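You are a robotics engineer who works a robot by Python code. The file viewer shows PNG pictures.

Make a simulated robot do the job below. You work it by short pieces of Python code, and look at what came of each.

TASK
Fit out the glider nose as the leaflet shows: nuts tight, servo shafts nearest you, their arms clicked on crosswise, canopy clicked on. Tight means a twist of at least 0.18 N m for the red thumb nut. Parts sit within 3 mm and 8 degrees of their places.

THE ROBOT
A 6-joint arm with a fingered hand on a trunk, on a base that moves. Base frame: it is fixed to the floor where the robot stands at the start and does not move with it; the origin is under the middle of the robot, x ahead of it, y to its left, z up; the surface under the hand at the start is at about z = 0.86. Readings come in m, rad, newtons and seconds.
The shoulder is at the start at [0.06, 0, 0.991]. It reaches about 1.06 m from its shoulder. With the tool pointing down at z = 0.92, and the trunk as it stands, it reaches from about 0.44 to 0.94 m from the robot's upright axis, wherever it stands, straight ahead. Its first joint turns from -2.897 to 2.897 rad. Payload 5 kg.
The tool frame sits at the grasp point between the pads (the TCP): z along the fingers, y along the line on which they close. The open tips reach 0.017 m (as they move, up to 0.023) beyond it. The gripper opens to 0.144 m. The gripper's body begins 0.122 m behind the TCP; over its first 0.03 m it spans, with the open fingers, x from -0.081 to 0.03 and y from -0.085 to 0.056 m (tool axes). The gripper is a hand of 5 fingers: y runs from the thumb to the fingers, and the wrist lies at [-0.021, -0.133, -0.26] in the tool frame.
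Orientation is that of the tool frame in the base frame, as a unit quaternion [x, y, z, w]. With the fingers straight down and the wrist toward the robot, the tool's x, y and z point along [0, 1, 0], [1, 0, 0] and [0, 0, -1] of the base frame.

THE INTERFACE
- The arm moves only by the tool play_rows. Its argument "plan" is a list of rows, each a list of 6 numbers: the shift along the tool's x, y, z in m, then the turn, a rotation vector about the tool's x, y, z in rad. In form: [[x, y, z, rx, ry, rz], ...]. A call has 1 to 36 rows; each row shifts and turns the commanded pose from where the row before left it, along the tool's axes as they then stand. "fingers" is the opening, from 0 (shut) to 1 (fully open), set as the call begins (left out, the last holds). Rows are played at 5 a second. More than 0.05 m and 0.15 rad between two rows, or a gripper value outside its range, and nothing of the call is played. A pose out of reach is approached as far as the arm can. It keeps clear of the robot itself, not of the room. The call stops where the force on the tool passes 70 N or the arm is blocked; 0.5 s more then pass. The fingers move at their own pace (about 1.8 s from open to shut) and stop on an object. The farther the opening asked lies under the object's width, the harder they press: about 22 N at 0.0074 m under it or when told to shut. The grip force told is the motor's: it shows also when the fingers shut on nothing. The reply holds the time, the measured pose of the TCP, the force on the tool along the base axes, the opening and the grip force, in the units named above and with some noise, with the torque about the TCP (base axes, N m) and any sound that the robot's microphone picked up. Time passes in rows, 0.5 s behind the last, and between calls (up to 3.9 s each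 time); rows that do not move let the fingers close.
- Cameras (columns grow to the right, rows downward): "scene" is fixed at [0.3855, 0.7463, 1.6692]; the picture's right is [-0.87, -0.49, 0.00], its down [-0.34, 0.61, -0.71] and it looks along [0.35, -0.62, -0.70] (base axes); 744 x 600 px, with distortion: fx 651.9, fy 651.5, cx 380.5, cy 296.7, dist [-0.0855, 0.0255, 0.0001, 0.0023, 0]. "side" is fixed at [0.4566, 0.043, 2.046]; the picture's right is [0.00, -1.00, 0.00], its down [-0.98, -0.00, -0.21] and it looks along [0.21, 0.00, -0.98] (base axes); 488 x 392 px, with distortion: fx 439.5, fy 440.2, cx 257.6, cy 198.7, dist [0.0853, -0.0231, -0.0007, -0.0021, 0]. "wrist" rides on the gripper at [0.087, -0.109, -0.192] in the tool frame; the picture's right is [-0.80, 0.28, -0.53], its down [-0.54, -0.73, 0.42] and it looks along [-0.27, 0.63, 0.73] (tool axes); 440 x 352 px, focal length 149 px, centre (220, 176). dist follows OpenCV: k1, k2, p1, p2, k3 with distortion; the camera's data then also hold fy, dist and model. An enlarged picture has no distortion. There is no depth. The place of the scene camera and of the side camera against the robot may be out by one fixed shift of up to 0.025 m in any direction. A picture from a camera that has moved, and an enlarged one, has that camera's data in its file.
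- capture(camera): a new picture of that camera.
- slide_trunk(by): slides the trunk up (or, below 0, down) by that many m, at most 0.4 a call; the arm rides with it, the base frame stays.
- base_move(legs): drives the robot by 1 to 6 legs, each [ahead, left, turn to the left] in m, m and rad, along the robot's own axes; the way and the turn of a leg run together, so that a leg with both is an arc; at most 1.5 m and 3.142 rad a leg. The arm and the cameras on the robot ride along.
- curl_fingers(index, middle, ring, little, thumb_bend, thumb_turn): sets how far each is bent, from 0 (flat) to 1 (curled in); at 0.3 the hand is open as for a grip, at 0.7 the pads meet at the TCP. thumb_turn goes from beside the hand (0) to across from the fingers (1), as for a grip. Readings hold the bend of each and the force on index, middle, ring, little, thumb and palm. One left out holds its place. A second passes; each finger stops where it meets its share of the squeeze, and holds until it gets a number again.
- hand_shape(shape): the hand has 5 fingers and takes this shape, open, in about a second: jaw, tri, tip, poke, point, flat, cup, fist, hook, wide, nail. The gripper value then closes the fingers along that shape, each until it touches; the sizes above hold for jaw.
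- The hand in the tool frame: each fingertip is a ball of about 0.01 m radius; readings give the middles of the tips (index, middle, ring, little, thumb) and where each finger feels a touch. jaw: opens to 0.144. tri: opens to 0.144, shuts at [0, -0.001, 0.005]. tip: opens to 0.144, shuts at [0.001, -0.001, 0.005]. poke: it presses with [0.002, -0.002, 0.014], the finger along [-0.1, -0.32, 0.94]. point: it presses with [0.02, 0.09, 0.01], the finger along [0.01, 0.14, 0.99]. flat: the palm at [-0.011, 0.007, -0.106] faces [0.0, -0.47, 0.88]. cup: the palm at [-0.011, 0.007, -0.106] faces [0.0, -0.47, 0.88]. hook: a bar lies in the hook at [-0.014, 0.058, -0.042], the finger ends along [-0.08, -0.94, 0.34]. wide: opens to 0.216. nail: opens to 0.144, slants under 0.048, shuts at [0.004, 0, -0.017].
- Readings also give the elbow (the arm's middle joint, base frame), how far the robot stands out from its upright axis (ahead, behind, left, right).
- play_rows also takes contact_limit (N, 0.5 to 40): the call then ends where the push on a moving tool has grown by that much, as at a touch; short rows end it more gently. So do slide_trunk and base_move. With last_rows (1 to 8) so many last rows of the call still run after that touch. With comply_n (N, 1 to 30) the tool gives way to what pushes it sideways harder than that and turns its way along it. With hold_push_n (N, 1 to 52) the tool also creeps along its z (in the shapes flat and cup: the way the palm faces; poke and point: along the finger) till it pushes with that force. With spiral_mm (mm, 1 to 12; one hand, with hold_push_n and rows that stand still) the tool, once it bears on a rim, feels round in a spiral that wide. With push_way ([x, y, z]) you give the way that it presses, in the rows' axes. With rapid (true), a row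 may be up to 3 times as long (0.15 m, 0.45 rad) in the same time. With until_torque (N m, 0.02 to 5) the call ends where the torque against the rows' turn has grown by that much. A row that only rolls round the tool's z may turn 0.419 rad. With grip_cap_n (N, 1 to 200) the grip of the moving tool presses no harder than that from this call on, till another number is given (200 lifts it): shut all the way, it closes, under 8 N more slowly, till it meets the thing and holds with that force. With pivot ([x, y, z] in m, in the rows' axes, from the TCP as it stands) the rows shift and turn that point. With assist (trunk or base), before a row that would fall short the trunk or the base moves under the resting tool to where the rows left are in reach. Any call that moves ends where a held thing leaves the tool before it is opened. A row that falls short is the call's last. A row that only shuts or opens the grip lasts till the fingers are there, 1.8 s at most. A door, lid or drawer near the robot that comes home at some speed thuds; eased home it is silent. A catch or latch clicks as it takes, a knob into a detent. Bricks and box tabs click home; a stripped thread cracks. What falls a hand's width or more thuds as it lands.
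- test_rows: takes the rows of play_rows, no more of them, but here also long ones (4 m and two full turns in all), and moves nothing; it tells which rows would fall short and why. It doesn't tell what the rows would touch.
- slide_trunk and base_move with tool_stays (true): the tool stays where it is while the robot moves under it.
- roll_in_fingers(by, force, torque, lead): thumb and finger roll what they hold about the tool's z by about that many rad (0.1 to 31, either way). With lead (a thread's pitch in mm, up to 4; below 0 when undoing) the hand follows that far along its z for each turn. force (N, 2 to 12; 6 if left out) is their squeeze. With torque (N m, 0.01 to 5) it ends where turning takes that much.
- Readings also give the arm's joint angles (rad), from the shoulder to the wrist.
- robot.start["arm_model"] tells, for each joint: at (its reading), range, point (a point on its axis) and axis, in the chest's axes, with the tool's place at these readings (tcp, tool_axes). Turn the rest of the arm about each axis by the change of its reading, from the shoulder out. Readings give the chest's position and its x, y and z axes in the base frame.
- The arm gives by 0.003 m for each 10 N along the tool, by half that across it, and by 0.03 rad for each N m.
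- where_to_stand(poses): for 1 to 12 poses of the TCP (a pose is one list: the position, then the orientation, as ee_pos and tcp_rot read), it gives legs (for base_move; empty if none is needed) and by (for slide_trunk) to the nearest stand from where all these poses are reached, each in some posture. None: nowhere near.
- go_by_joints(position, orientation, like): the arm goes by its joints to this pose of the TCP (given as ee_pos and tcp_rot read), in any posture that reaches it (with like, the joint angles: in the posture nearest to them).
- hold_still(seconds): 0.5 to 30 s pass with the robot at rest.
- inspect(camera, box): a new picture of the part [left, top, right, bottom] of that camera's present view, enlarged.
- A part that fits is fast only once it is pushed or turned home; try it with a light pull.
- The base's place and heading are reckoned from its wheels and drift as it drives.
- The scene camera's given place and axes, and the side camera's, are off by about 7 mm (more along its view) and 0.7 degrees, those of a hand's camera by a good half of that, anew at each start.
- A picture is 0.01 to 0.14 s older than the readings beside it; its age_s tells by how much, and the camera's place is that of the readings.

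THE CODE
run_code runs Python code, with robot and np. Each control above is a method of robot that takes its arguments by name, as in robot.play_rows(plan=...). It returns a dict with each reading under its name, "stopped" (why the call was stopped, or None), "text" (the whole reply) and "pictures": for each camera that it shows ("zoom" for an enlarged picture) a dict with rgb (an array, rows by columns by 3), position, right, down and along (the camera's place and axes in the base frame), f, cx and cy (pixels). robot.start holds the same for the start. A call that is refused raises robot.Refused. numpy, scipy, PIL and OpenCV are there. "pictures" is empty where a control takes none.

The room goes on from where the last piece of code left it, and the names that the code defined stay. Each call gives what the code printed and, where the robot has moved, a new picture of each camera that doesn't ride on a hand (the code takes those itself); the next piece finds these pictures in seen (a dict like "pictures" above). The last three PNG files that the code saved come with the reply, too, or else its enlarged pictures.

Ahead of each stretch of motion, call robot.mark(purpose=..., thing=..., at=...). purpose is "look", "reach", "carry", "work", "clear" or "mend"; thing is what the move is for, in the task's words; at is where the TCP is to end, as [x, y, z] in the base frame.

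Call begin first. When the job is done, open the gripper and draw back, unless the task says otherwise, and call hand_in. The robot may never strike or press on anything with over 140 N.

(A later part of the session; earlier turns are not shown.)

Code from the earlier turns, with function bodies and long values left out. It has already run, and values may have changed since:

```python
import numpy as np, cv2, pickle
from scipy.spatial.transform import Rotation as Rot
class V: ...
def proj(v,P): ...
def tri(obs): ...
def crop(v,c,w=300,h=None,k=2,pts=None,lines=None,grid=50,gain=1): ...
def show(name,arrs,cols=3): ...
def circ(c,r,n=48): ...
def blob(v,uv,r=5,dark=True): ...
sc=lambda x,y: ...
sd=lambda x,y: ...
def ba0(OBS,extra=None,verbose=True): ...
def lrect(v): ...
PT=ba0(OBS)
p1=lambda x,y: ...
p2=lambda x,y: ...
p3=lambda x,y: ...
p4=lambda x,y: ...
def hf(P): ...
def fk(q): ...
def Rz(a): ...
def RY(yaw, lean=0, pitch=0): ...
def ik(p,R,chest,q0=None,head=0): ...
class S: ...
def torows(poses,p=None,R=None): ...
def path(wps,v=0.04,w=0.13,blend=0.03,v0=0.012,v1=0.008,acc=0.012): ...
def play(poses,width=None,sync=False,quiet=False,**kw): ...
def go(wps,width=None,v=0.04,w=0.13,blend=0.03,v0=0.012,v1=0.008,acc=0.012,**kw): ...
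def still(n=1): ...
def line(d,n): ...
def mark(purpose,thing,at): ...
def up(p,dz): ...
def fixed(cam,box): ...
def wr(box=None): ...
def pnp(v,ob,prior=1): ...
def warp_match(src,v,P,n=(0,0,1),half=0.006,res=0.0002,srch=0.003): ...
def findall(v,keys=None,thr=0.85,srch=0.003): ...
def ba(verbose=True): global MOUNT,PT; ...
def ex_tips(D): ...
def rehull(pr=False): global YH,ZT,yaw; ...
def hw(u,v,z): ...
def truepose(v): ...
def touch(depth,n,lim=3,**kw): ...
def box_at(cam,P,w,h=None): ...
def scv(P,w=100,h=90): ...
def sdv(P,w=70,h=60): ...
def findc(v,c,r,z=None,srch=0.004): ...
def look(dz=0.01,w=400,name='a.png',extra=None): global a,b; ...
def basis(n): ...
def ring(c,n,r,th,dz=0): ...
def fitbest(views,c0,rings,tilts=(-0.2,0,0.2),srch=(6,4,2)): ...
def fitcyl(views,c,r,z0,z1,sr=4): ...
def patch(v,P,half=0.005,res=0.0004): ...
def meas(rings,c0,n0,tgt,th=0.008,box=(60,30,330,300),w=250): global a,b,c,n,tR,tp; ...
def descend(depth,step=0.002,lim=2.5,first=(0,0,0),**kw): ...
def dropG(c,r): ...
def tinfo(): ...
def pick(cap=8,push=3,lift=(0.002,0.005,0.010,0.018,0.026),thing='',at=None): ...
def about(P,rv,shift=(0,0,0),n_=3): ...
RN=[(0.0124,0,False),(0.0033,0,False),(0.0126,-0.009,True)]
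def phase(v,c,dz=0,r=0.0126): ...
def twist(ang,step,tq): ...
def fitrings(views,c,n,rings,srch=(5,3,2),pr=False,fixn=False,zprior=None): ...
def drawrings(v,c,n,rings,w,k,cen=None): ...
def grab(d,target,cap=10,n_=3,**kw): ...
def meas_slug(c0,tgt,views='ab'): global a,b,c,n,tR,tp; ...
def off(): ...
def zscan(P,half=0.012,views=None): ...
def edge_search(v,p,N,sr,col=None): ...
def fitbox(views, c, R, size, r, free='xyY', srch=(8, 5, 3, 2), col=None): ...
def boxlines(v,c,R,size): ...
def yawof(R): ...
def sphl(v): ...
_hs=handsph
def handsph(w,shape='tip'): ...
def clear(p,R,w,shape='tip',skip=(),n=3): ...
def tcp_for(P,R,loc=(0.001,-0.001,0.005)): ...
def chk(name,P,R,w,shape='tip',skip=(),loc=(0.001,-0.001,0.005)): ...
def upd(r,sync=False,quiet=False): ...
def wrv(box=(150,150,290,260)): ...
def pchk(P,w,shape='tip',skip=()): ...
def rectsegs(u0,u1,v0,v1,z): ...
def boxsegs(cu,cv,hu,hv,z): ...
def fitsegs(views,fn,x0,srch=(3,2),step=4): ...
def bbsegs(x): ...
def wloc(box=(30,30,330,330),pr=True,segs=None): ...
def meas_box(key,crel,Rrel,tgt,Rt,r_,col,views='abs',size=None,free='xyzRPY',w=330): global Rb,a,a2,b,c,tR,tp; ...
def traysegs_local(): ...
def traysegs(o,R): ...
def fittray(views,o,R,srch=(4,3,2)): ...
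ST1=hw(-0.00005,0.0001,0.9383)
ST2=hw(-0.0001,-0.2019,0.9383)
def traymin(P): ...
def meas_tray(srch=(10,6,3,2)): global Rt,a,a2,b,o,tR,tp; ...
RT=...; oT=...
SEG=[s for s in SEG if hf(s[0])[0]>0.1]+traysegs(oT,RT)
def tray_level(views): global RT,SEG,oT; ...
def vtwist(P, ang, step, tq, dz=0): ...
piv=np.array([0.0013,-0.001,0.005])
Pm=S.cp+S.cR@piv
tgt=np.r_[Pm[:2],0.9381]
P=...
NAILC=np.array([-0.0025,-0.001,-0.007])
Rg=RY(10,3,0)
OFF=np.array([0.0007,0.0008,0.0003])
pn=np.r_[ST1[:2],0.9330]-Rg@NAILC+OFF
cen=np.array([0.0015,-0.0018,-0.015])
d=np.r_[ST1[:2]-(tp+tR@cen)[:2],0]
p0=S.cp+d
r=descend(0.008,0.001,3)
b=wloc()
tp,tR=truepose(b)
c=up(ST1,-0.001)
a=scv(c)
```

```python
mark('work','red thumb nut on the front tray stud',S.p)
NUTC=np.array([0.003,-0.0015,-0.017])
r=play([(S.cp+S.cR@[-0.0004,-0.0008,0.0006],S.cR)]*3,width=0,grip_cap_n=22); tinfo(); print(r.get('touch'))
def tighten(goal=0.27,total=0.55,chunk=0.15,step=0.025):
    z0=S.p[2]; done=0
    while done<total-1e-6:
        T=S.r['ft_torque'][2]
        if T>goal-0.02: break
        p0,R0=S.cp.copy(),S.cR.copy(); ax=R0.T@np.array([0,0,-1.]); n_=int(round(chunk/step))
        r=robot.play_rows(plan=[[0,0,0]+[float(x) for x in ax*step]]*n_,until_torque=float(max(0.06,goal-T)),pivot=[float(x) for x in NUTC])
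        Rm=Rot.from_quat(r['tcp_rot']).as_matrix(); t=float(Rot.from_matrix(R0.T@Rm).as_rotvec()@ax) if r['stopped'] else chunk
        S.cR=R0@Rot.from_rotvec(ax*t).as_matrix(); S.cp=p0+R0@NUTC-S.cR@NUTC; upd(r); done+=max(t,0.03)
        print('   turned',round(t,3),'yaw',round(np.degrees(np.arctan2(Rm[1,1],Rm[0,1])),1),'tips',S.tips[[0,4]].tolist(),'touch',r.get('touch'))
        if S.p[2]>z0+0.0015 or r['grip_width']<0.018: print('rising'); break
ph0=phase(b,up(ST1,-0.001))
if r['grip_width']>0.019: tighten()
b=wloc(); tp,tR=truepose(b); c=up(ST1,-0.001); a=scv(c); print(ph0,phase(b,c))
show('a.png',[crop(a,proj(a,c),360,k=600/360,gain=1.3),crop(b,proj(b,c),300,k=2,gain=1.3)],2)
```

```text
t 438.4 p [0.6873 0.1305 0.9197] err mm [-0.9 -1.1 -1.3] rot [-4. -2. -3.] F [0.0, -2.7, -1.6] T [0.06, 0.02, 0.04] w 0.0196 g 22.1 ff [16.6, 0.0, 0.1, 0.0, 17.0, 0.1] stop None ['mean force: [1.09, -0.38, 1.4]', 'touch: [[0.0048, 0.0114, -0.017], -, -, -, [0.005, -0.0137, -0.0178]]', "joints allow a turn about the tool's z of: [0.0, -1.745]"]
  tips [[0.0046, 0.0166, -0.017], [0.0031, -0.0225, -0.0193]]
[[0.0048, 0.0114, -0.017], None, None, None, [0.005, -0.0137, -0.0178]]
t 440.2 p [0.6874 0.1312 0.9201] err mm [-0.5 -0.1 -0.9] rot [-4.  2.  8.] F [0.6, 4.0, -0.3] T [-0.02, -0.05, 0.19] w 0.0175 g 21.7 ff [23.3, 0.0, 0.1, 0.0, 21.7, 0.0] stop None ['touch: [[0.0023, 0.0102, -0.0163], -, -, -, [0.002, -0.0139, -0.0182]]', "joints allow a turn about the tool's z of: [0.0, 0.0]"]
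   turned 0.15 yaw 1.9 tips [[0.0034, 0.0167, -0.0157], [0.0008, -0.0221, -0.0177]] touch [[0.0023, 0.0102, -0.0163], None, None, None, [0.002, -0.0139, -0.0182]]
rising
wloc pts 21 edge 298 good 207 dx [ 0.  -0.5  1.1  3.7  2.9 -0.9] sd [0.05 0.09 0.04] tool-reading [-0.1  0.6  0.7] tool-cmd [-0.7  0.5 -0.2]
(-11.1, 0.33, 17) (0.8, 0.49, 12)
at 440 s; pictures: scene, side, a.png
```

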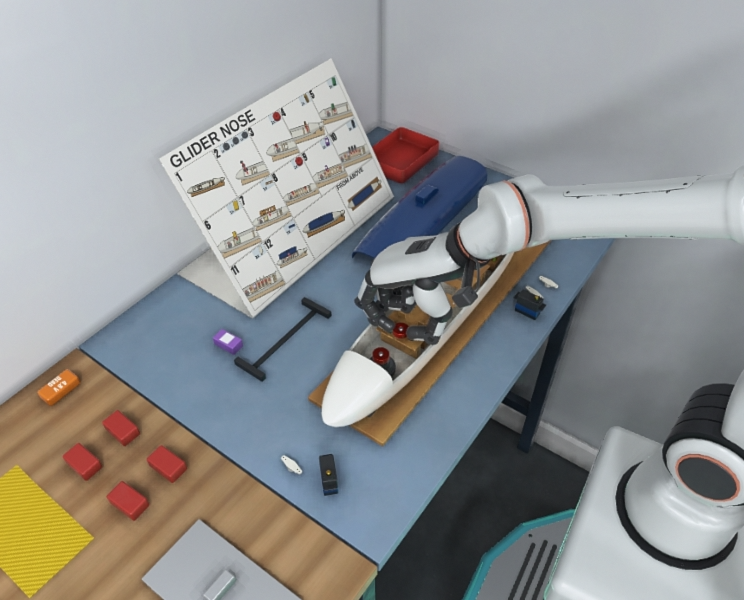

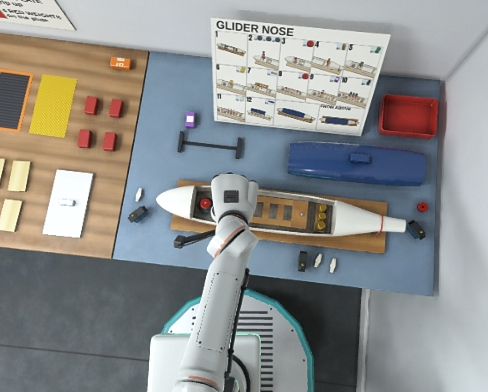

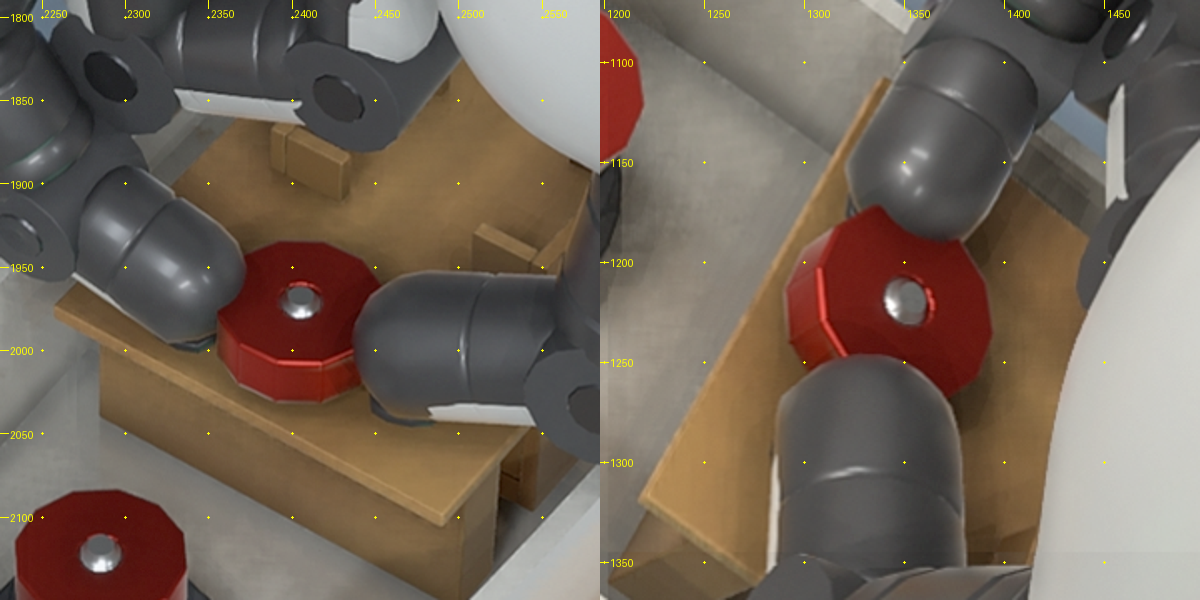

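```python
def tighten(goal=0.27,total=0.55,chunk=0.15,step=0.025,wmin=0.013):
    z0=S.p[2]; done=0
    while done<total-1e-6:
        T=S.r['ft_torque'][2]
        if T>goal-0.02: break
        p0,R0=S.cp.copy(),S.cR.copy(); ax=R0.T@np.array([0,0,-1.]); n_=int(round(chunk/step))
        r=robot.play_rows(plan=[[0,0,0]+[float(x) for x in ax*step]]*n_,until_torque=float(max(0.07,goal-T)),pivot=[float(x) for x in NUTC])
        Rm=Rot.from_quat(r['tcp_rot']).as_matrix(); t=float(Rot.from_matrix(R0.T@Rm).as_rotvec()@ax) if r['stopped'] else chunk
        S.cR=R0@Rot.from_rotvec(ax*t).as_matrix(); S.cp=p0+R0@NUTC-S.cR@NUTC; upd(r); done+=max(t,0.03)
        print('   turned',round(t,3),'yaw',round(np.degrees(np.arctan2(Rm[1,1],Rm[0,1])),1),'tips',S.tips[[0,4]].tolist(),'touch',r.get('touch'))
        if S.p[2]>z0+0.0015 or r['grip_width']<wmin: print('rising'); break
a_old=a
tighten(0.28,0.3,0.12,0.02)
b=wloc(); tp,tR=truepose(b); c=up(ST1,-0.001); a=scv(c)
show('a.png',[crop(a_old,proj(a,c),200,k=3,gain=1.5),crop(a,proj(a,c),200,k=3,gain=1.5)],2)
```

```text
t 441.8 p [0.6873 0.1309 0.9199] err mm [-0.4 -0.3 -1.1] rot [-6. -2.  6.] F [-0.5, 4.1, -0.7] T [-0.04, -0.02, 0.26] w 0.018 g 22.1 ff [22.8, 0.1, 0.0, 0.1, 20.3, 0.0] stop None ['touch: [[0.0033, 0.0103, -0.0164], -, -, -, [0.0016, -0.0132, -0.018]]', "joints allow a turn about the tool's z of: [0.0, 0.0]"]
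   turned 0.12 yaw -5.1 tips [[0.0053, 0.0165, -0.0153], [0.0023, -0.0217, -0.0185]] touch [[0.0033, 0.0103, -0.0164], None, None, None, [0.0016, -0.0132, -0.018]]
t 443.2 p [0.6883 0.1325 0.92  ] err mm [ 0.9  1.5 -1. ] rot [-6. -1.  7.] F [0.7, 9.1, 0.5] T [-0.19, 0.05, 0.2] w 0.0177 g 22.1 ff [21.2, 0.0, 0.0, 0.0, 17.8, 0.0] stop None ['touch: [[0.0018, 0.0119, -0.0163], -, -, -, [0.0029, -0.013, -0.0182]]', "joints allow a turn about the tool's z of: [0.0, 0.0]"]
   turned 0.12 yaw -11.9 tips [[0.0053, 0.0165, -0.0153], [0.0058, -0.0205, -0.0187]] touch [[0.0018, 0.0119, -0.0163], None, None, None, [0.0029, -0.013, -0.0182]]
t 445.2 p [0.6867 0.1342 0.9206] err mm [-0.4  3.3 -0.4] rot [-7.  3.  7.] F [3.5, 10.3, 0.0] T [-0.19, 0.04, 0.25] w 0.0174 g 21.8 ff [23.8, 0.0, 0.0, 0.1, 18.8, 0.0] stop None ['touch: [[0.0024, 0.0124, -0.0163], -, -, -, [0.0025, -0.0134, -0.0173]]', "joints allow a turn about the tool's z of: [3.665, 0.0]"]
   turned 0.12 yaw -18.8 tips [[0.0053, 0.0165, -0.0153], [0.005, -0.0196, -0.0193]] touch [[0.0024, 0.0124, -0.0163], None, None, None, [0.0025, -0.0134, -0.0173]]
wloc pts 34 edge 216 good 164 dx [-0.6  0.3  0.7 -1.6  1.1  5.7] sd [0.06 0.07 0.05] tool-reading [ 1.1 -0.4  0.1] tool-cmd [ 0.7  2.8 -0.3]
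at 445 s; pictures: scene, side, a.png
```

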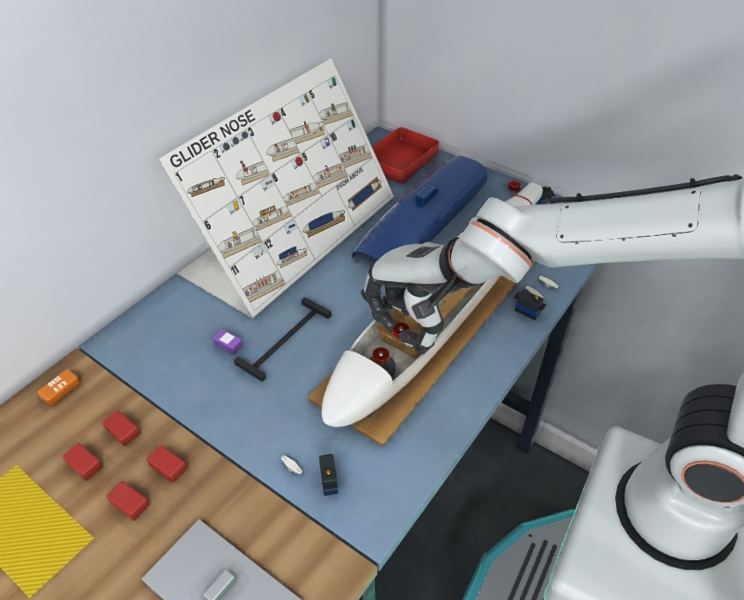

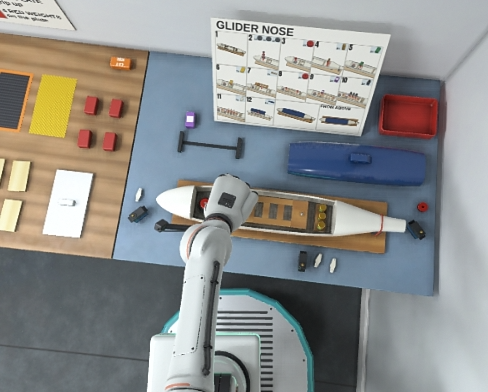

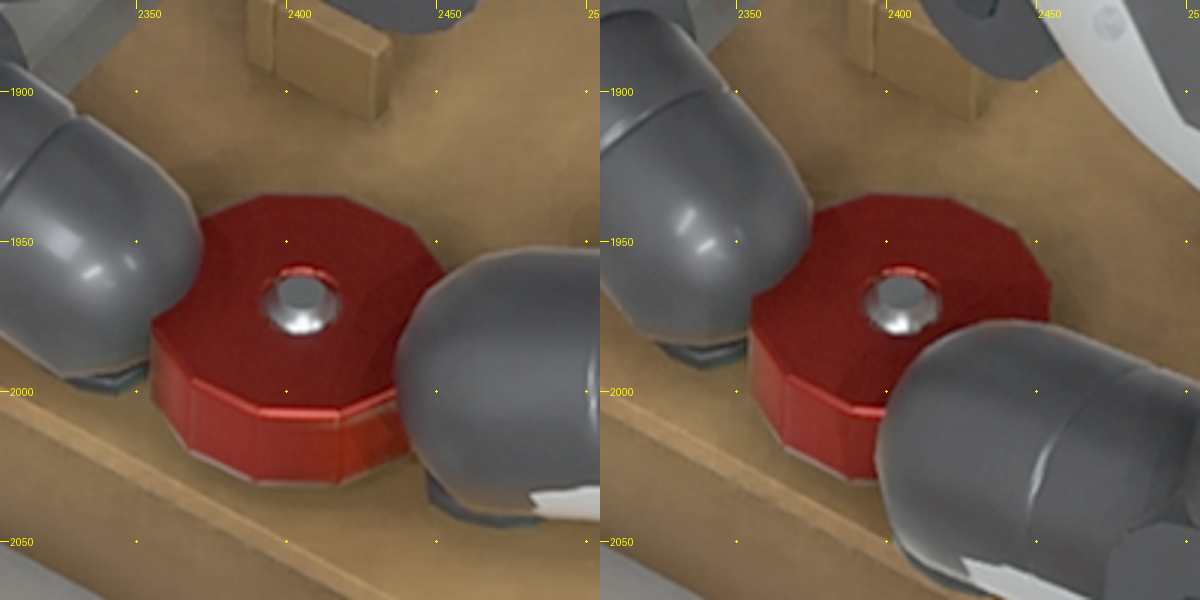

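```python
Pn=up(PT['nutC'],0.0015)
for y,l in [(-60,-40),(-60,-35),(-60,-30),(-50,-35),(-50,-30),(-45,-30),(-40,-30),(-30,-30),(-20,-30),(-6,-30),(-6,-35),(-70,-35)]:
    chk('nutC %d %d'%(y,l),Pn,RY(y,l),0.034); chk('   ST2',up(ST2,0.005),RY(y,l),0.034)
print(_hs(0.034,'tip').round(3))
a=scv(PT['nutC'],70,60); a2=sdv(PT['nutC'],60,60)
show('a.png',[crop(a,proj(a,PT['nutC']),360,k=600/360,gain=1.3,pts=[proj(a,PT['nutC'])]),crop(a2,proj(a2,PT['nutC']),300,k=2,gain=1.3,pts=[proj(a2,PT['nutC'])])],2)
```

```text
nutC -60 -40 [(9, 'canopy', 9), (11, 'wall', 35), (34, 'boom', 17)] ['0.000 e1.33 w1.16 r0.5']
   ST2 [(11, 'hull', 0), (46, 'tail', 3), (82, 'canopy', 7)] ['0.000 e1.83 w1.63 r0.6']
nutC -60 -35 [(7, 'wall', 43), (13, 'canopy', 9), (32, 'boom', 17)] ['0.000 e1.36 w1.08 r0.5']
   ST2 [(11, 'hull', 0), (46, 'tail', 3), (85, 'canopy', 7)] ['0.000 e1.87 w1.55 r0.7']
nutC -60 -30 [(2, 'wall', 43), (17, 'canopy', 6), (30, 'boom', 18)] ['0.000 e1.39 w1.00 r0.5']
   ST2 [(11, 'hull', 0), (45, 'tail', 3), (88, 'canopy', 6)] ['0.000 e1.91 w1.46 r0.7']
nutC -50 -35 [(6, 'canopy', 7), (9, 'wall', 43), (22, 'boom', 18)] ['0.000 e1.49 w0.87 r0.5']
   ST2 [(11, 'hull', 0), (51, 'tail', 0), (83, 'canopy', 6)] ['0.000 e1.97 w1.38 r0.7']
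nutC -50 -30 [(3, 'wall', 43), (9, 'canopy', 6), (19, 'boom', 19)] ['0.000 e1.50 w0.79 r0.5']
   ST2 [(11, 'hull', 0), (51, 'tail', 3), (85, 'canopy', 6)] ['0.000 e2.00 w1.29 r0.7']
nutC -45 -30 [(4, 'canopy', 7), (4, 'wall', 43), (14, 'boom', 19)] ['0.000 e1.55 w0.70 r0.4']
   ST2 [(11, 'hull', 0), (53, 'tail', 0), (84, 'canopy', 5)] ['0.000 e2.05 w1.21 r0.7']
nutC -40 -30 [(0, 'canopy', 6), (5, 'wall', 43), (9, 'boom', 21)] ['0.000 e1.59 w0.60 r0.4']
   ST2 [(11, 'hull', 0), (55, 'tail', 0), (84, 'canopy', 5)] ['0.000 e2.09 w1.12 r0.6']
nutC -30 -30 [(-9, 'canopy', 6), (-2, 'boom', 21), (8, 'wall', 43)] ['0.000 e1.66 w0.41 r0.2']
   ST2 [(11, 'hull', 0), (59, 'tail', 0), (83, 'canopy', 5)] ['0.000 e2.18 w0.95 r0.6']
nutC -20 -30 [(-12, 'boom', 22), (-11, 'canopy', 6), (12, 'wall', 43)] ['0.000 e1.70 w0.27 r-0.3']
   ST2 [(11, 'hull', 0), (64, 'tail', 0), (83, 'canopy', 3)] ['0.000 e2.25 w0.76 r0.5']
nutC -6 -30 [(-11, 'canopy', 6), (-6, 'boom', 22), (18, 'wall', 43)] ['0.000 e1.72 w0.29 r-1.5']
   ST2 [(11, 'hull', 0), (70, 'tail', 12), (84, 'canopy', 3)] ['0.000 e2.32 w0.50 r0.1']
nutC -6 -35 [(-14, 'boom', 22), (-12, 'canopy', 6), (7, 'tail', 64)] ['0.000 e1.78 w0.15 r-1.5']
   ST2 [(11, 'hull', 0), (70, 'tail', 12), (83, 'canopy', 3)] ['0.000 e2.34 w0.56 r0.3']
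nutC -70 -35 [(3, 'wall', 7), (22, 'canopy', 9), (41, 'boom', 17)] ['0.000 e1.20 w1.29 r0.5']
   ST2 [(11, 'hull', 0), (40, 'tail', 5), (88, 'canopy', 7)] ['0.000 e1.76 w1.71 r0.7']
[[ 0.001  0.028  0.006  0.01 ]
 [ 0.002  0.031 -0.001  0.01 ]
 [ 0.002  0.034 -0.007  0.01 ]
 [ 0.003  0.038 -0.013  0.011]
 [ 0.003  0.038 -0.013  0.011]
 [ 0.004  0.042 -0.022  0.011]
 [ 0.005  0.046 -0.031  0.012]
 [ 0.006  0.05  -0.04   0.012]
 [ 0.006  0.05  -0.04   0.012]
 [ 0.007  0.048 -0.055  0.013]
 [ 0.008  0.046 -0.07   0.013]
 [ 0.009  0.044 -0.085  0.014]
 [ 0.    -0.028  0.004  0.01 ]
 [ 0.001 -0.033 -0.005  0.011]
 [ 0.003 -0.039 -0.013  0.012]
 [ 0.004 -0.044 -0.022  0.012]
 [ 0.004 -0.044 -0.022  0.012]
 [ 0.005 -0.048 -0.033  0.013]
 [ 0.005 -0.053 -0.044  0.014]
 [ 0.006 -0.057 -0.055  0.015]
 [ 0.006 -0.057 -0.055  0.015]
 [ 0.007 -0.058 -0.07   0.019]
 [ 0.007 -0.059 -0.085  0.022]
 [ 0.008 -0.06  -0.1    0.026]
 [-0.014  0.009 -0.041  0.012]
 [-0.014  0.019 -0.042  0.012]
 [-0.015  0.028 -0.044  0.012]
 [-0.015  0.038 -0.045  0.012]
 [-0.015  0.038 -0.045  0.012]
 [-0.015  0.04  -0.059  0.013]
 [-0.015  0.042 -0.074  0.014]
 [-0.015  0.044 -0.088  0.015]
 [-0.037  0.005 -0.052  0.012]
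 [-0.037  0.015 -0.052  0.012]
 [-0.038  0.025 -0.052  0.012]
 [-0.038  0.035 -0.052  0.012]
 [-0.038  0.035 -0.052  0.012]
 [-0.039  0.037 -0.066  0.013]
 [-0.039  0.038 -0.079  0.014]
 [-0.04   0.04  -0.093  0.015]
 [-0.055  0.    -0.062  0.012]
 [-0.057  0.009 -0.063  0.012]
 [-0.058  0.019 -0.064  0.012]
 [-0.06   0.028 -0.065  0.012]
 [-0.06   0.028 -0.065  0.012]
 [-0.062  0.029 -0.078  0.013]
 [-0.064  0.029 -0.092  0.014]
 [-0.066  0.03  -0.105  0.015]
 [-0.066  0.03  -0.105  0.015]
 [-0.064  0.008 -0.118  0.017]
 [-0.062 -0.013 -0.132  0.019]
 [-0.06  -0.035 -0.145  0.021]
 [-0.06  -0.035 -0.145  0.021]
 [-0.047 -0.045 -0.153  0.026]
 [-0.034 -0.055 -0.162  0.03 ]
 [-0.021 -0.065 -0.17   0.035]
 [-0.021 -0.065 -0.17   0.035]
 [-0.021 -0.088 -0.2    0.041]
 [-0.021 -0.11  -0.23   0.046]
 [-0.021 -0.133 -0.26   0.052]
 [ 0.009  0.044 -0.085  0.016]
 [ 0.009  0.016 -0.103  0.018]
 [ 0.01  -0.012 -0.122  0.02 ]
 [ 0.01  -0.04  -0.14   0.022]
 [ 0.087 -0.109 -0.192  0.022]
 [ 0.058 -0.103 -0.198  0.019]
 [ 0.029 -0.096 -0.204  0.015]
 [ 0.    -0.09  -0.21   0.012]]
at 445 s; pictures: a.png
```

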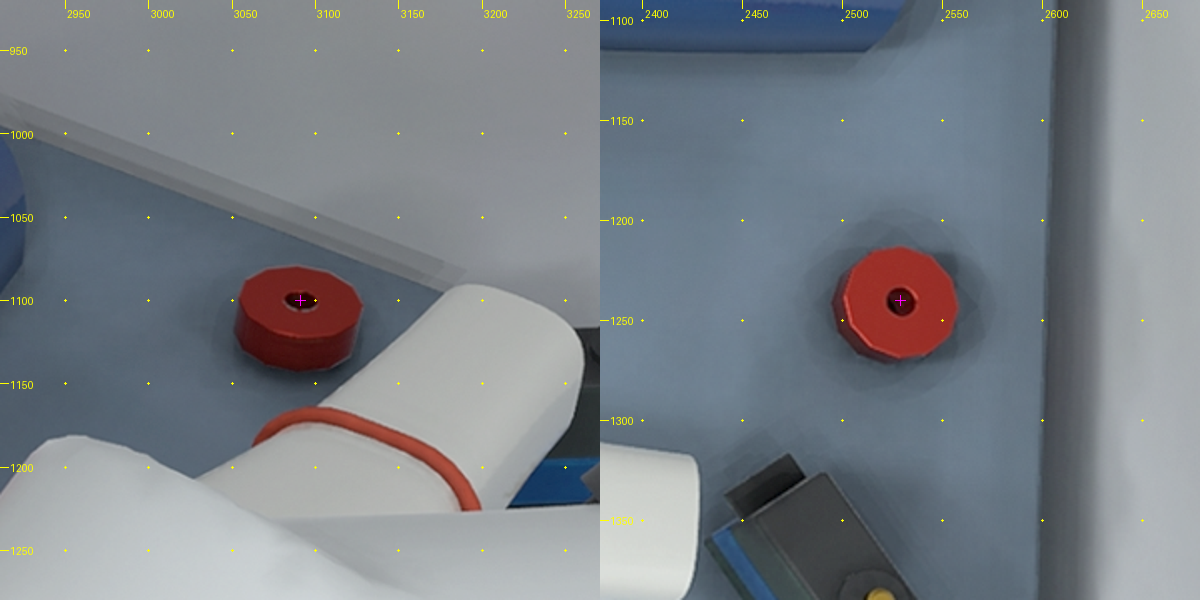

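```python
mark('clear','red thumb nut on the front tray stud',[0.68,0.05,1.0])
p0=S.cp.copy(); R0=S.cR.copy()
r=play(still(2),width=0.029,grip_cap_n=200,quiet=True)
pm=np.array([0.672,-0.04,1.01]); Rm_=RY(-40,-15)
P=path([(up(p0,0.05),R0),(pm,Rm_)],v0=0.006); print(pchk(P,0.029,'nail',skip=('hull',)))
r=play(P)
r=robot.hand_shape(shape='tip'); upd(r)
Rn=RY(-60,-38); PIN=np.array([0.0012,-0.001,0.005])
pg=tcp_for(up(PT['nutC'],0.0025),Rn,PIN); print(pg)
mark('reach','red thumb nut by the wall',pg)
P=path([(np.array([0.685,-0.30,1.01]),RY(-56,-34)),(np.r_[pg[:2]+[0,0.004],0.97],Rn),(up(pg,0.035),Rn)],v=0.035); ok=pchk(P,0.036); print(ok, clear(*P[9],0.1), len(P))
if ok: r=play(P,width=0.036); tinfo()
b=wrv((120,120,320,280)); c=PT['nutC']; a=scv(c,110,100)
show('a.png',[crop(a,proj(a,c),600,k=1,gain=1.3),crop(b,proj(b,c),600,k=1,gain=1.3,pts=[proj(b,c),proj(b,PT['servoR'])])],2)
```

```text
rows 9 clear ((61, 'nose', 15), 0) every row is in reach
True
t 450.4 p [ 0.6712 -0.0394  1.0109] err mm [-0.8  0.6  0.9] rot [-1. -1. -2.] F [0.3, 0.0, 0.4] T [0.0, 0.0, -0.01] w 0.0293 g 0.2 ff [0.1, 0.0, 0.0, 0.1, 0.0, 0.0] stop None ["joints allow a turn about the tool's z of: [2.094, -2.443]"]
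t 451.3 p [ 0.671  -0.0391  1.0106] err mm [-1.   0.9  0.6] rot [-3. -2.  1.] F [0.9, -0.9, 1.0] T [0.05, 0.01, 0.0] w 0.1305 g 0.1 ff [0.0, 0.1, 0.0, 0.0, 0.0, 0.0] stop None []
[ 0.699  -0.4009  0.8777]
rows 15 clear ((9, 'wall', 35), 14) every row is in reach
True [(42, 'boom', 12), (52, 'wall', 3), (55, 'tail', 15)] 15
t 456.0 p [ 0.6977 -0.4021  0.9129] err mm [-1.3 -1.2  0.2] rot [-3. -4. -0.] F [0.1, 1.2, 0.2] T [0.01, -0.01, -0.01] w 0.0332 g 0.0 ff [0.0, 0.1, 0.0, 0.0, 0.0, 0.0] stop None ["joints allow a turn about the tool's z of: [1.222, -1.396]"]
  tips [[0.0003, 0.0281, 0.006], [-0.0003, -0.0288, 0.0049]]
at 456 s; pictures: scene, side, a.png
```

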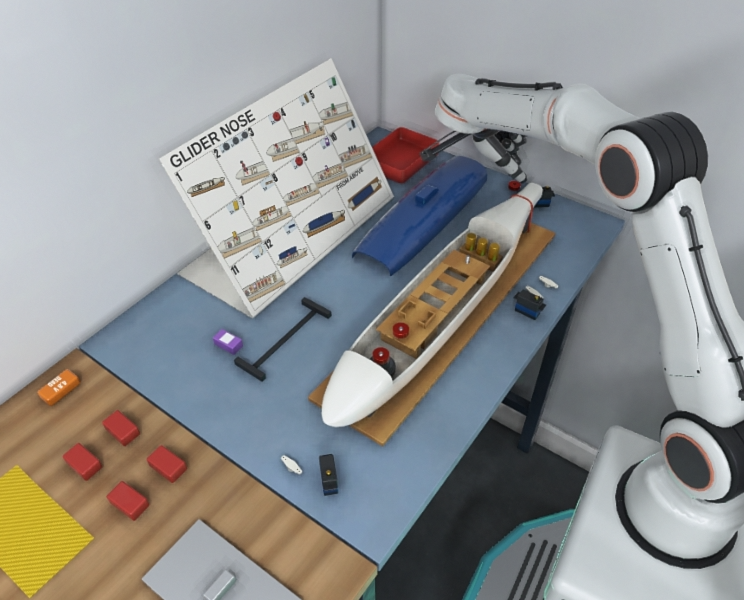

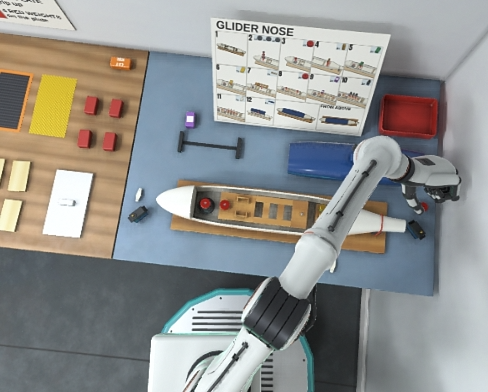

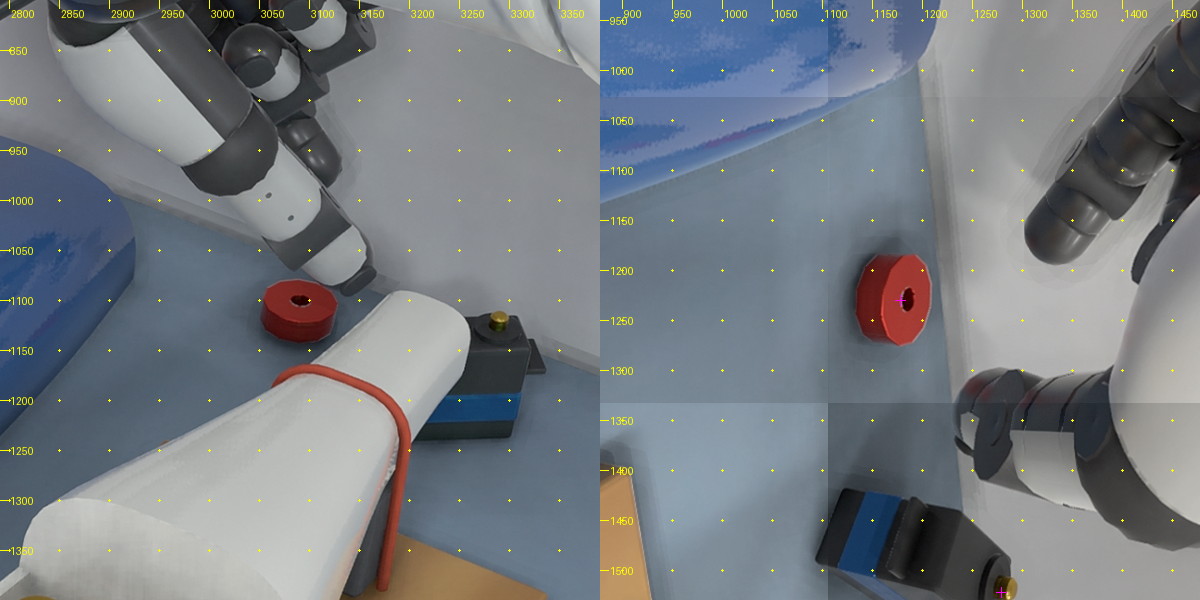

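```python
cT=hw(0,-0.1,0.925); at_=scv(cT,150,140); st_=sdv(cT,120,50)
oT_old,RT_old=oT.copy(),RT.copy(); tray_level([at_,st_]); print(oT-oT_old)
AT,STV=at_,st_
tips=S.p+S.tips[[0,4]]@S.R.T
a=scv(c,110,100); a2=sdv(c,70,60)
def circ(v,P,r):
    d=P-v.pos; e1,e2,_=basis(d); t=np.linspace(0,2*np.pi,40); return proj(v,P+r*(np.cos(t)[:,None]*e1+np.sin(t)[:,None]*e2))
show('a.png',[crop(a,proj(a,tips[1]),250,k=2,gain=1.5,lines=[circ(a,t,0.0098) for t in tips]),crop(a2,proj(a2,tips.mean(0)),250,k=2,gain=1.5,lines=[circ(a2,t,0.0098) for t in tips]),crop(b,proj(b,tips.mean(0)),330,k=1.5,gain=1.5,lines=[circ(b,t,0.0098) for t in tips])],3)
show('b.png',[crop(at_,proj(at_,cT),800,k=1.3,gain=1.3,lines=[proj(at_,s) for s in traysegs(oT,RT)],pts=[proj(at_,ST2)])],1)
```

```text
tray [ -0.2041   0.1311 925.3   ] [  -0.6958 -201.8683  925.3   ] 0.6587837837837838
[-0.      0.0009  0.    ]
at 456 s; pictures: a.png, b.png
```

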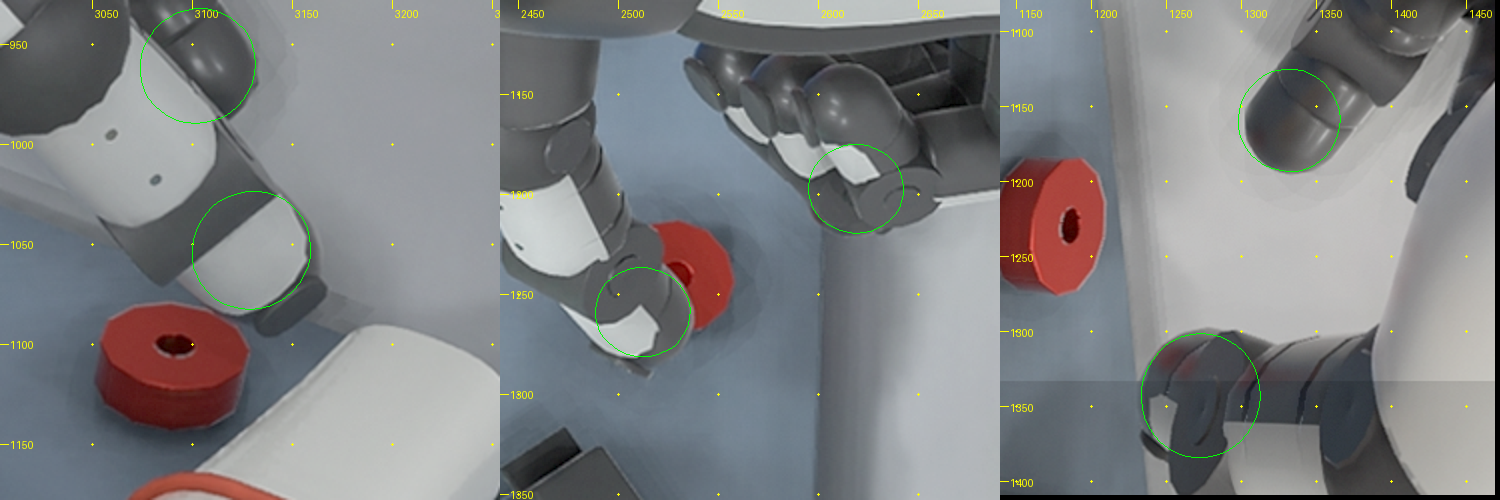

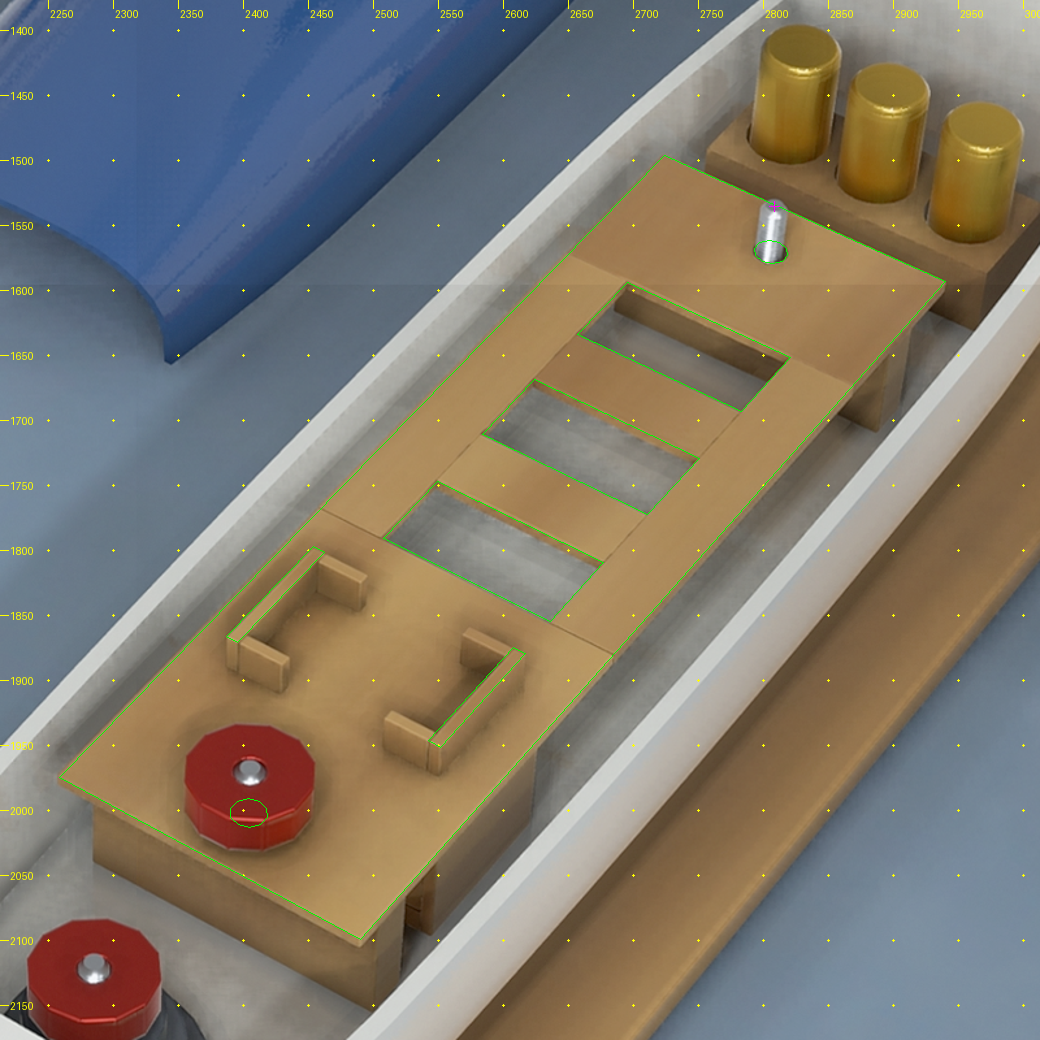

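```python
mid=S.p+S.R@PIN; d=np.r_[PT['nutC'][:2]-mid[:2],0]; print(d)
p0=S.cp+d*0.8
mark('reach','red thumb nut by the wall',pg)
r=go([(np.r_[p0[:2],0.905],S.cR),(np.r_[p0[:2],pg[2]+0.004],S.cR)],v=0.012,blend=0.003,v0=0.008,v1=0.003); print(r.get('touch'))
r=descend(0.006,0.0012,3); tinfo(); print(r.get('touch'),S.p+S.R@PIN)
r=play(still(2),width=0,grip_cap_n=8); tinfo(); print(r.get('touch'))
b=wrv((150,150,290,260)); a=scv(c,70,60)
show('a.png',[crop(a,proj(a,c),300,k=2,gain=1.4),crop(b,proj(b,c),300,k=2,gain=1.4)],2)
```

```text
[0.0012 0.0012 0.    ]
t 457.3 p [ 0.6987 -0.4009  0.8805] err mm [-1.2 -0.9 -1.2] rot [-3. -4. -0.] F [0.4, 0.8, -0.6] T [-0.04, 0.04, -0.03] w 0.0332 g 0.0 ff [0.0, 0.0, 0.0, 0.0, 0.0, 0.0] stop None ["joints allow a turn about the tool's z of: [1.222, -1.396]"]
None
t 458.8 p [ 0.6995 -0.4005  0.8768] err mm [-0.4 -0.5  1.1] rot [-3. -2. -0.] F [-0.5, -0.4, 0.5] T [0.0, 0.04, 0.04] w 0.0332 g 0.0 ff [0.1, 0.1, 0.0, 0.1, 0.9, 0.1] stop None ['touch: [-, -, -, -, [0.0039, -0.0336, 0.0182]]', "joints allow a turn about the tool's z of: [1.222, -1.396]"]
  tips [[0.0003, 0.0281, 0.006], [-0.0015, -0.0286, 0.005]]
[None, None, None, None, [0.0039, -0.0336, 0.0182]] [ 0.6972 -0.4007  0.8721]
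t 460.5 p [ 0.699  -0.4007  0.877 ] err mm [-0.9 -0.7  1.3] rot [-2. -1. -1.] F [0.2, 0.5, 0.3] T [0.0, 0.02, -0.02] w 0.0191 g 3.8 ff [4.6, 0.1, 0.0, 0.1, 3.9, 0.1] stop None ['mean force: [-0.03, -0.01, 1.21]', 'touch: [[0.0015, 0.0122, 0.0068], -, -, -, [-0.0003, -0.0132, 0.0068]]', "joints allow a turn about the tool's z of: [1.222, -1.396]"]
  tips [[0.0007, 0.019, 0.006], [-0.0009, -0.0221, 0.0051]]
[[0.0015, 0.0122, 0.0068], None, None, None, [-0.0003, -0.0132, 0.0068]]
at 461 s; pictures: scene, side, a.png
```

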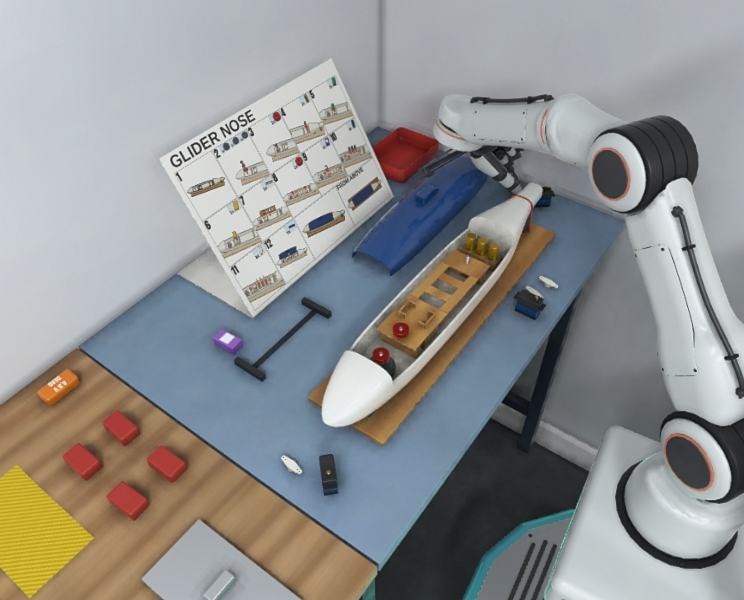

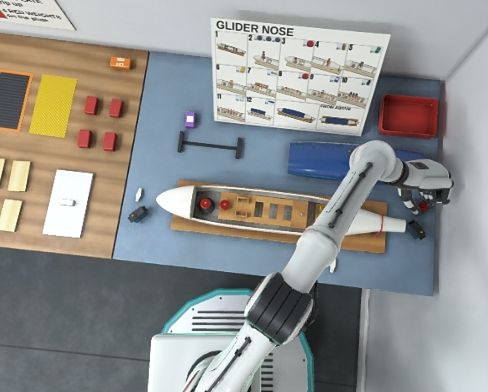

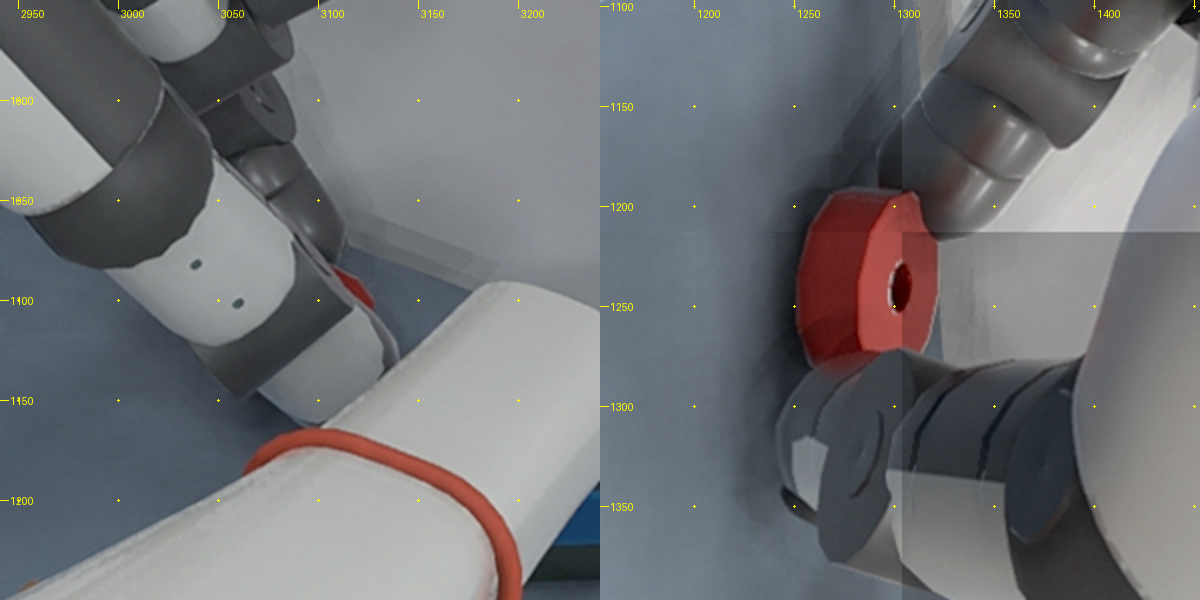

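```python
nutT=up(ST2,0.012+0.006)
pt=tcp_for(nutT,S.cR,[0.0006,-0.0005,0.0068])
mark('carry','red thumb nut for the rear tray stud',pt)
r=play(still(1)+[(up(S.cp,z),S.cR) for z in (0.002,0.005,0.010,0.018,0.028)]); tinfo(); print(r.get('touch'))
b0=wrv((180,170,260,240))
if r['grip_width']>0.017 and r.get('touch') and r['touch'][0] is not None:
    P=path([(np.r_[S.cp[:2]+[0,0.006],0.975],S.cR),(np.array([0.685,-0.30,1.0]),S.cR),(np.r_[pt[:2]+[0,-0.02],1.0],S.cR),(up(pt,0.002),S.cR)],v=0.03,v0=0.01,acc=0.008)
    ok=pchk(P,0.02,skip=('hull',))
    if ok: r=play(P); tinfo(); print(r.get('touch'))
b=wloc(); tp,tR=truepose(b); c=tp+tR@[0.0006,-0.0005,0.0068]; a=scv(c,70,70); a2=sdv(c)
show('a.png',[crop(a,proj(a,c),300,k=1.6,gain=1.4),crop(b,proj(b,c),300,k=1.6,gain=1.4,lines=[proj(b,s) for s in SEG],pts=[proj(b,ST2)]),crop(a2,proj(a2,c),200,k=2.4,gain=1.4)],3)
```

```text
t 462.2 p [ 0.7004 -0.4003  0.905 ] err mm [ 0.5 -0.3  1.3] rot [-2. -1. -1.] F [0.5, 0.2, 0.3] T [0.06, -0.01, 0.01] w 0.0188 g 3.8 ff [3.6, 0.1, 0.0, 0.1, 3.4, 0.0] stop None ['touch: [[0.0017, 0.0124, 0.0047], -, -, -, [-0.0006, -0.0131, 0.0071]]', "joints allow a turn about the tool's z of: [1.222, -1.396]"]
  tips [[0.0004, 0.0201, 0.0056], [-0.0009, -0.0221, 0.0051]]
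[[0.0017, 0.0124, 0.0047], None, None, None, [-0.0006, -0.0131, 0.0071]]
rows 17 clear ((11, 'wall', 35), 0) every row is in reach
t 466.5 p [ 0.6662 -0.0676  0.9647] err mm [-1.3 -0.5  0.7] rot [-2. -1. -1.] F [-1.3, -0.6, -0.1] T [-0.01, 0.01, -0.01] w 0.0208 g 3.7 ff [3.3, 0.0, 0.0, 0.0, 3.2, 0.0] stop None ['touch: [[0.0019, 0.0122, 0.0051], -, -, -, [0.0004, -0.0134, 0.0074]]', "joints allow a turn about the tool's z of: [1.222, -2.618]"]
  tips [[0.0012, 0.0202, 0.0051], [0.0005, -0.0225, 0.0039]]
[[0.0019, 0.0122, 0.0051], None, None, None, [0.0004, -0.0134, 0.0074]]
wloc pts 3 edge 241 good 182 dx [-0.5 -1.2 -4.6 -4.  11.6 -2. ] sd [0.1  0.09 0.27] tool-reading [-1.8 -2.5 -3.8] tool-cmd [-3.1 -3.  -3.1]
at 467 s; pictures: scene, side, a.png
```

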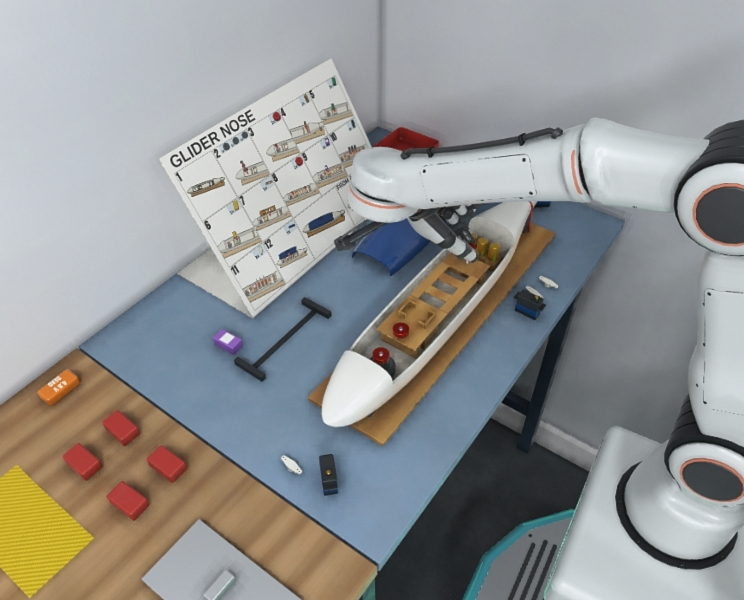

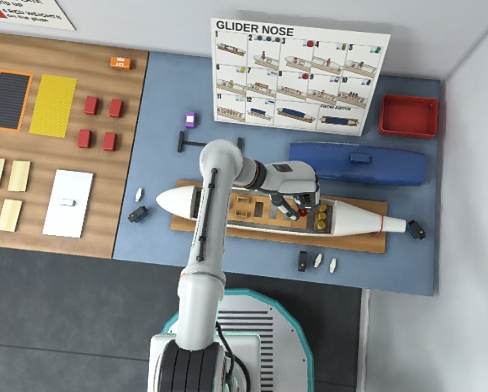

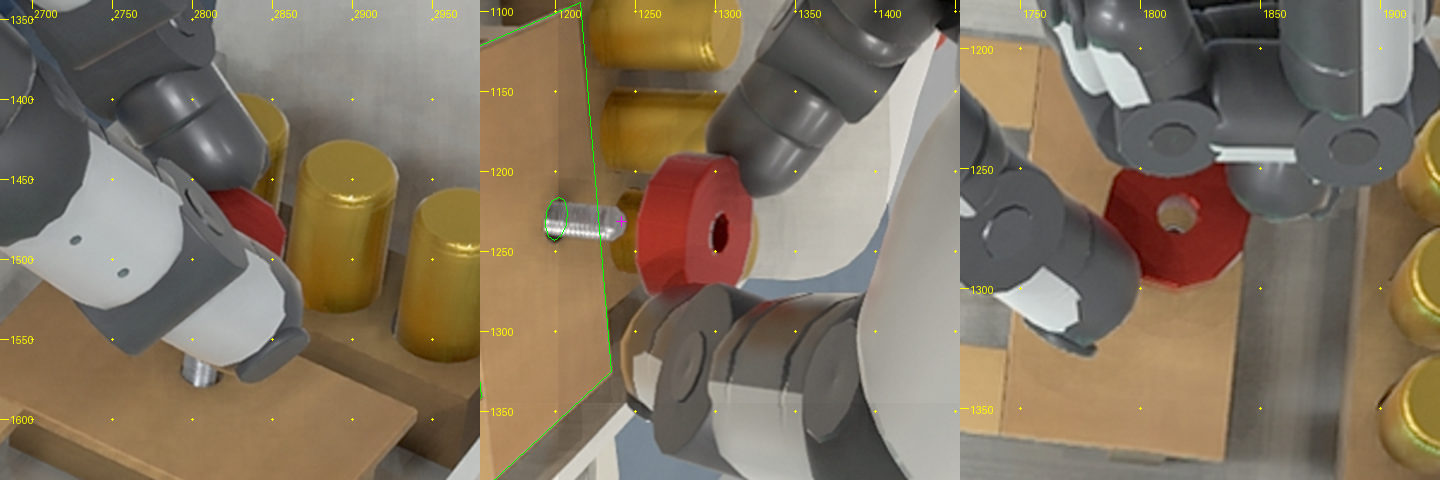

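```python
c0,res=tri([(b,np.array([1303.,1239.])),(a2,np.array([1815.5,1269.]))]) if False else (None,None)
o=tri([(b,np.array([1303.,1239.])),(a2,np.array([1815.5,1269.]))]); print(o)
c0=o[0] if isinstance(o,tuple) else o
c,n,q=fitbest([b,a2,a],c0,RN,tilts=(-0.1,0,0.1),srch=(4,3,2)); print(c,n,q,'err',(c-0.012*n-ST2)*1000,'tool',tR.T@(c-tp))
show('a.png',[drawrings(a,c,n,RN,200,2.4),drawrings(b,c,n,RN,160,3),drawrings(a2,c,n,RN,120,4)],3)
```

```text
(array([ 0.6648, -0.0673,  0.9577]), [array([ 0.5, -1.5]), array([-0.6,  0.8])])
[ 0.6647 -0.0672  0.9576] [-0.0319  0.0291  0.9991] 0.628140703517588 err [1.1122 0.928  7.3007] tool [ 0.0034 -0.0023  0.0015]
at 467 s; pictures: a.png
```

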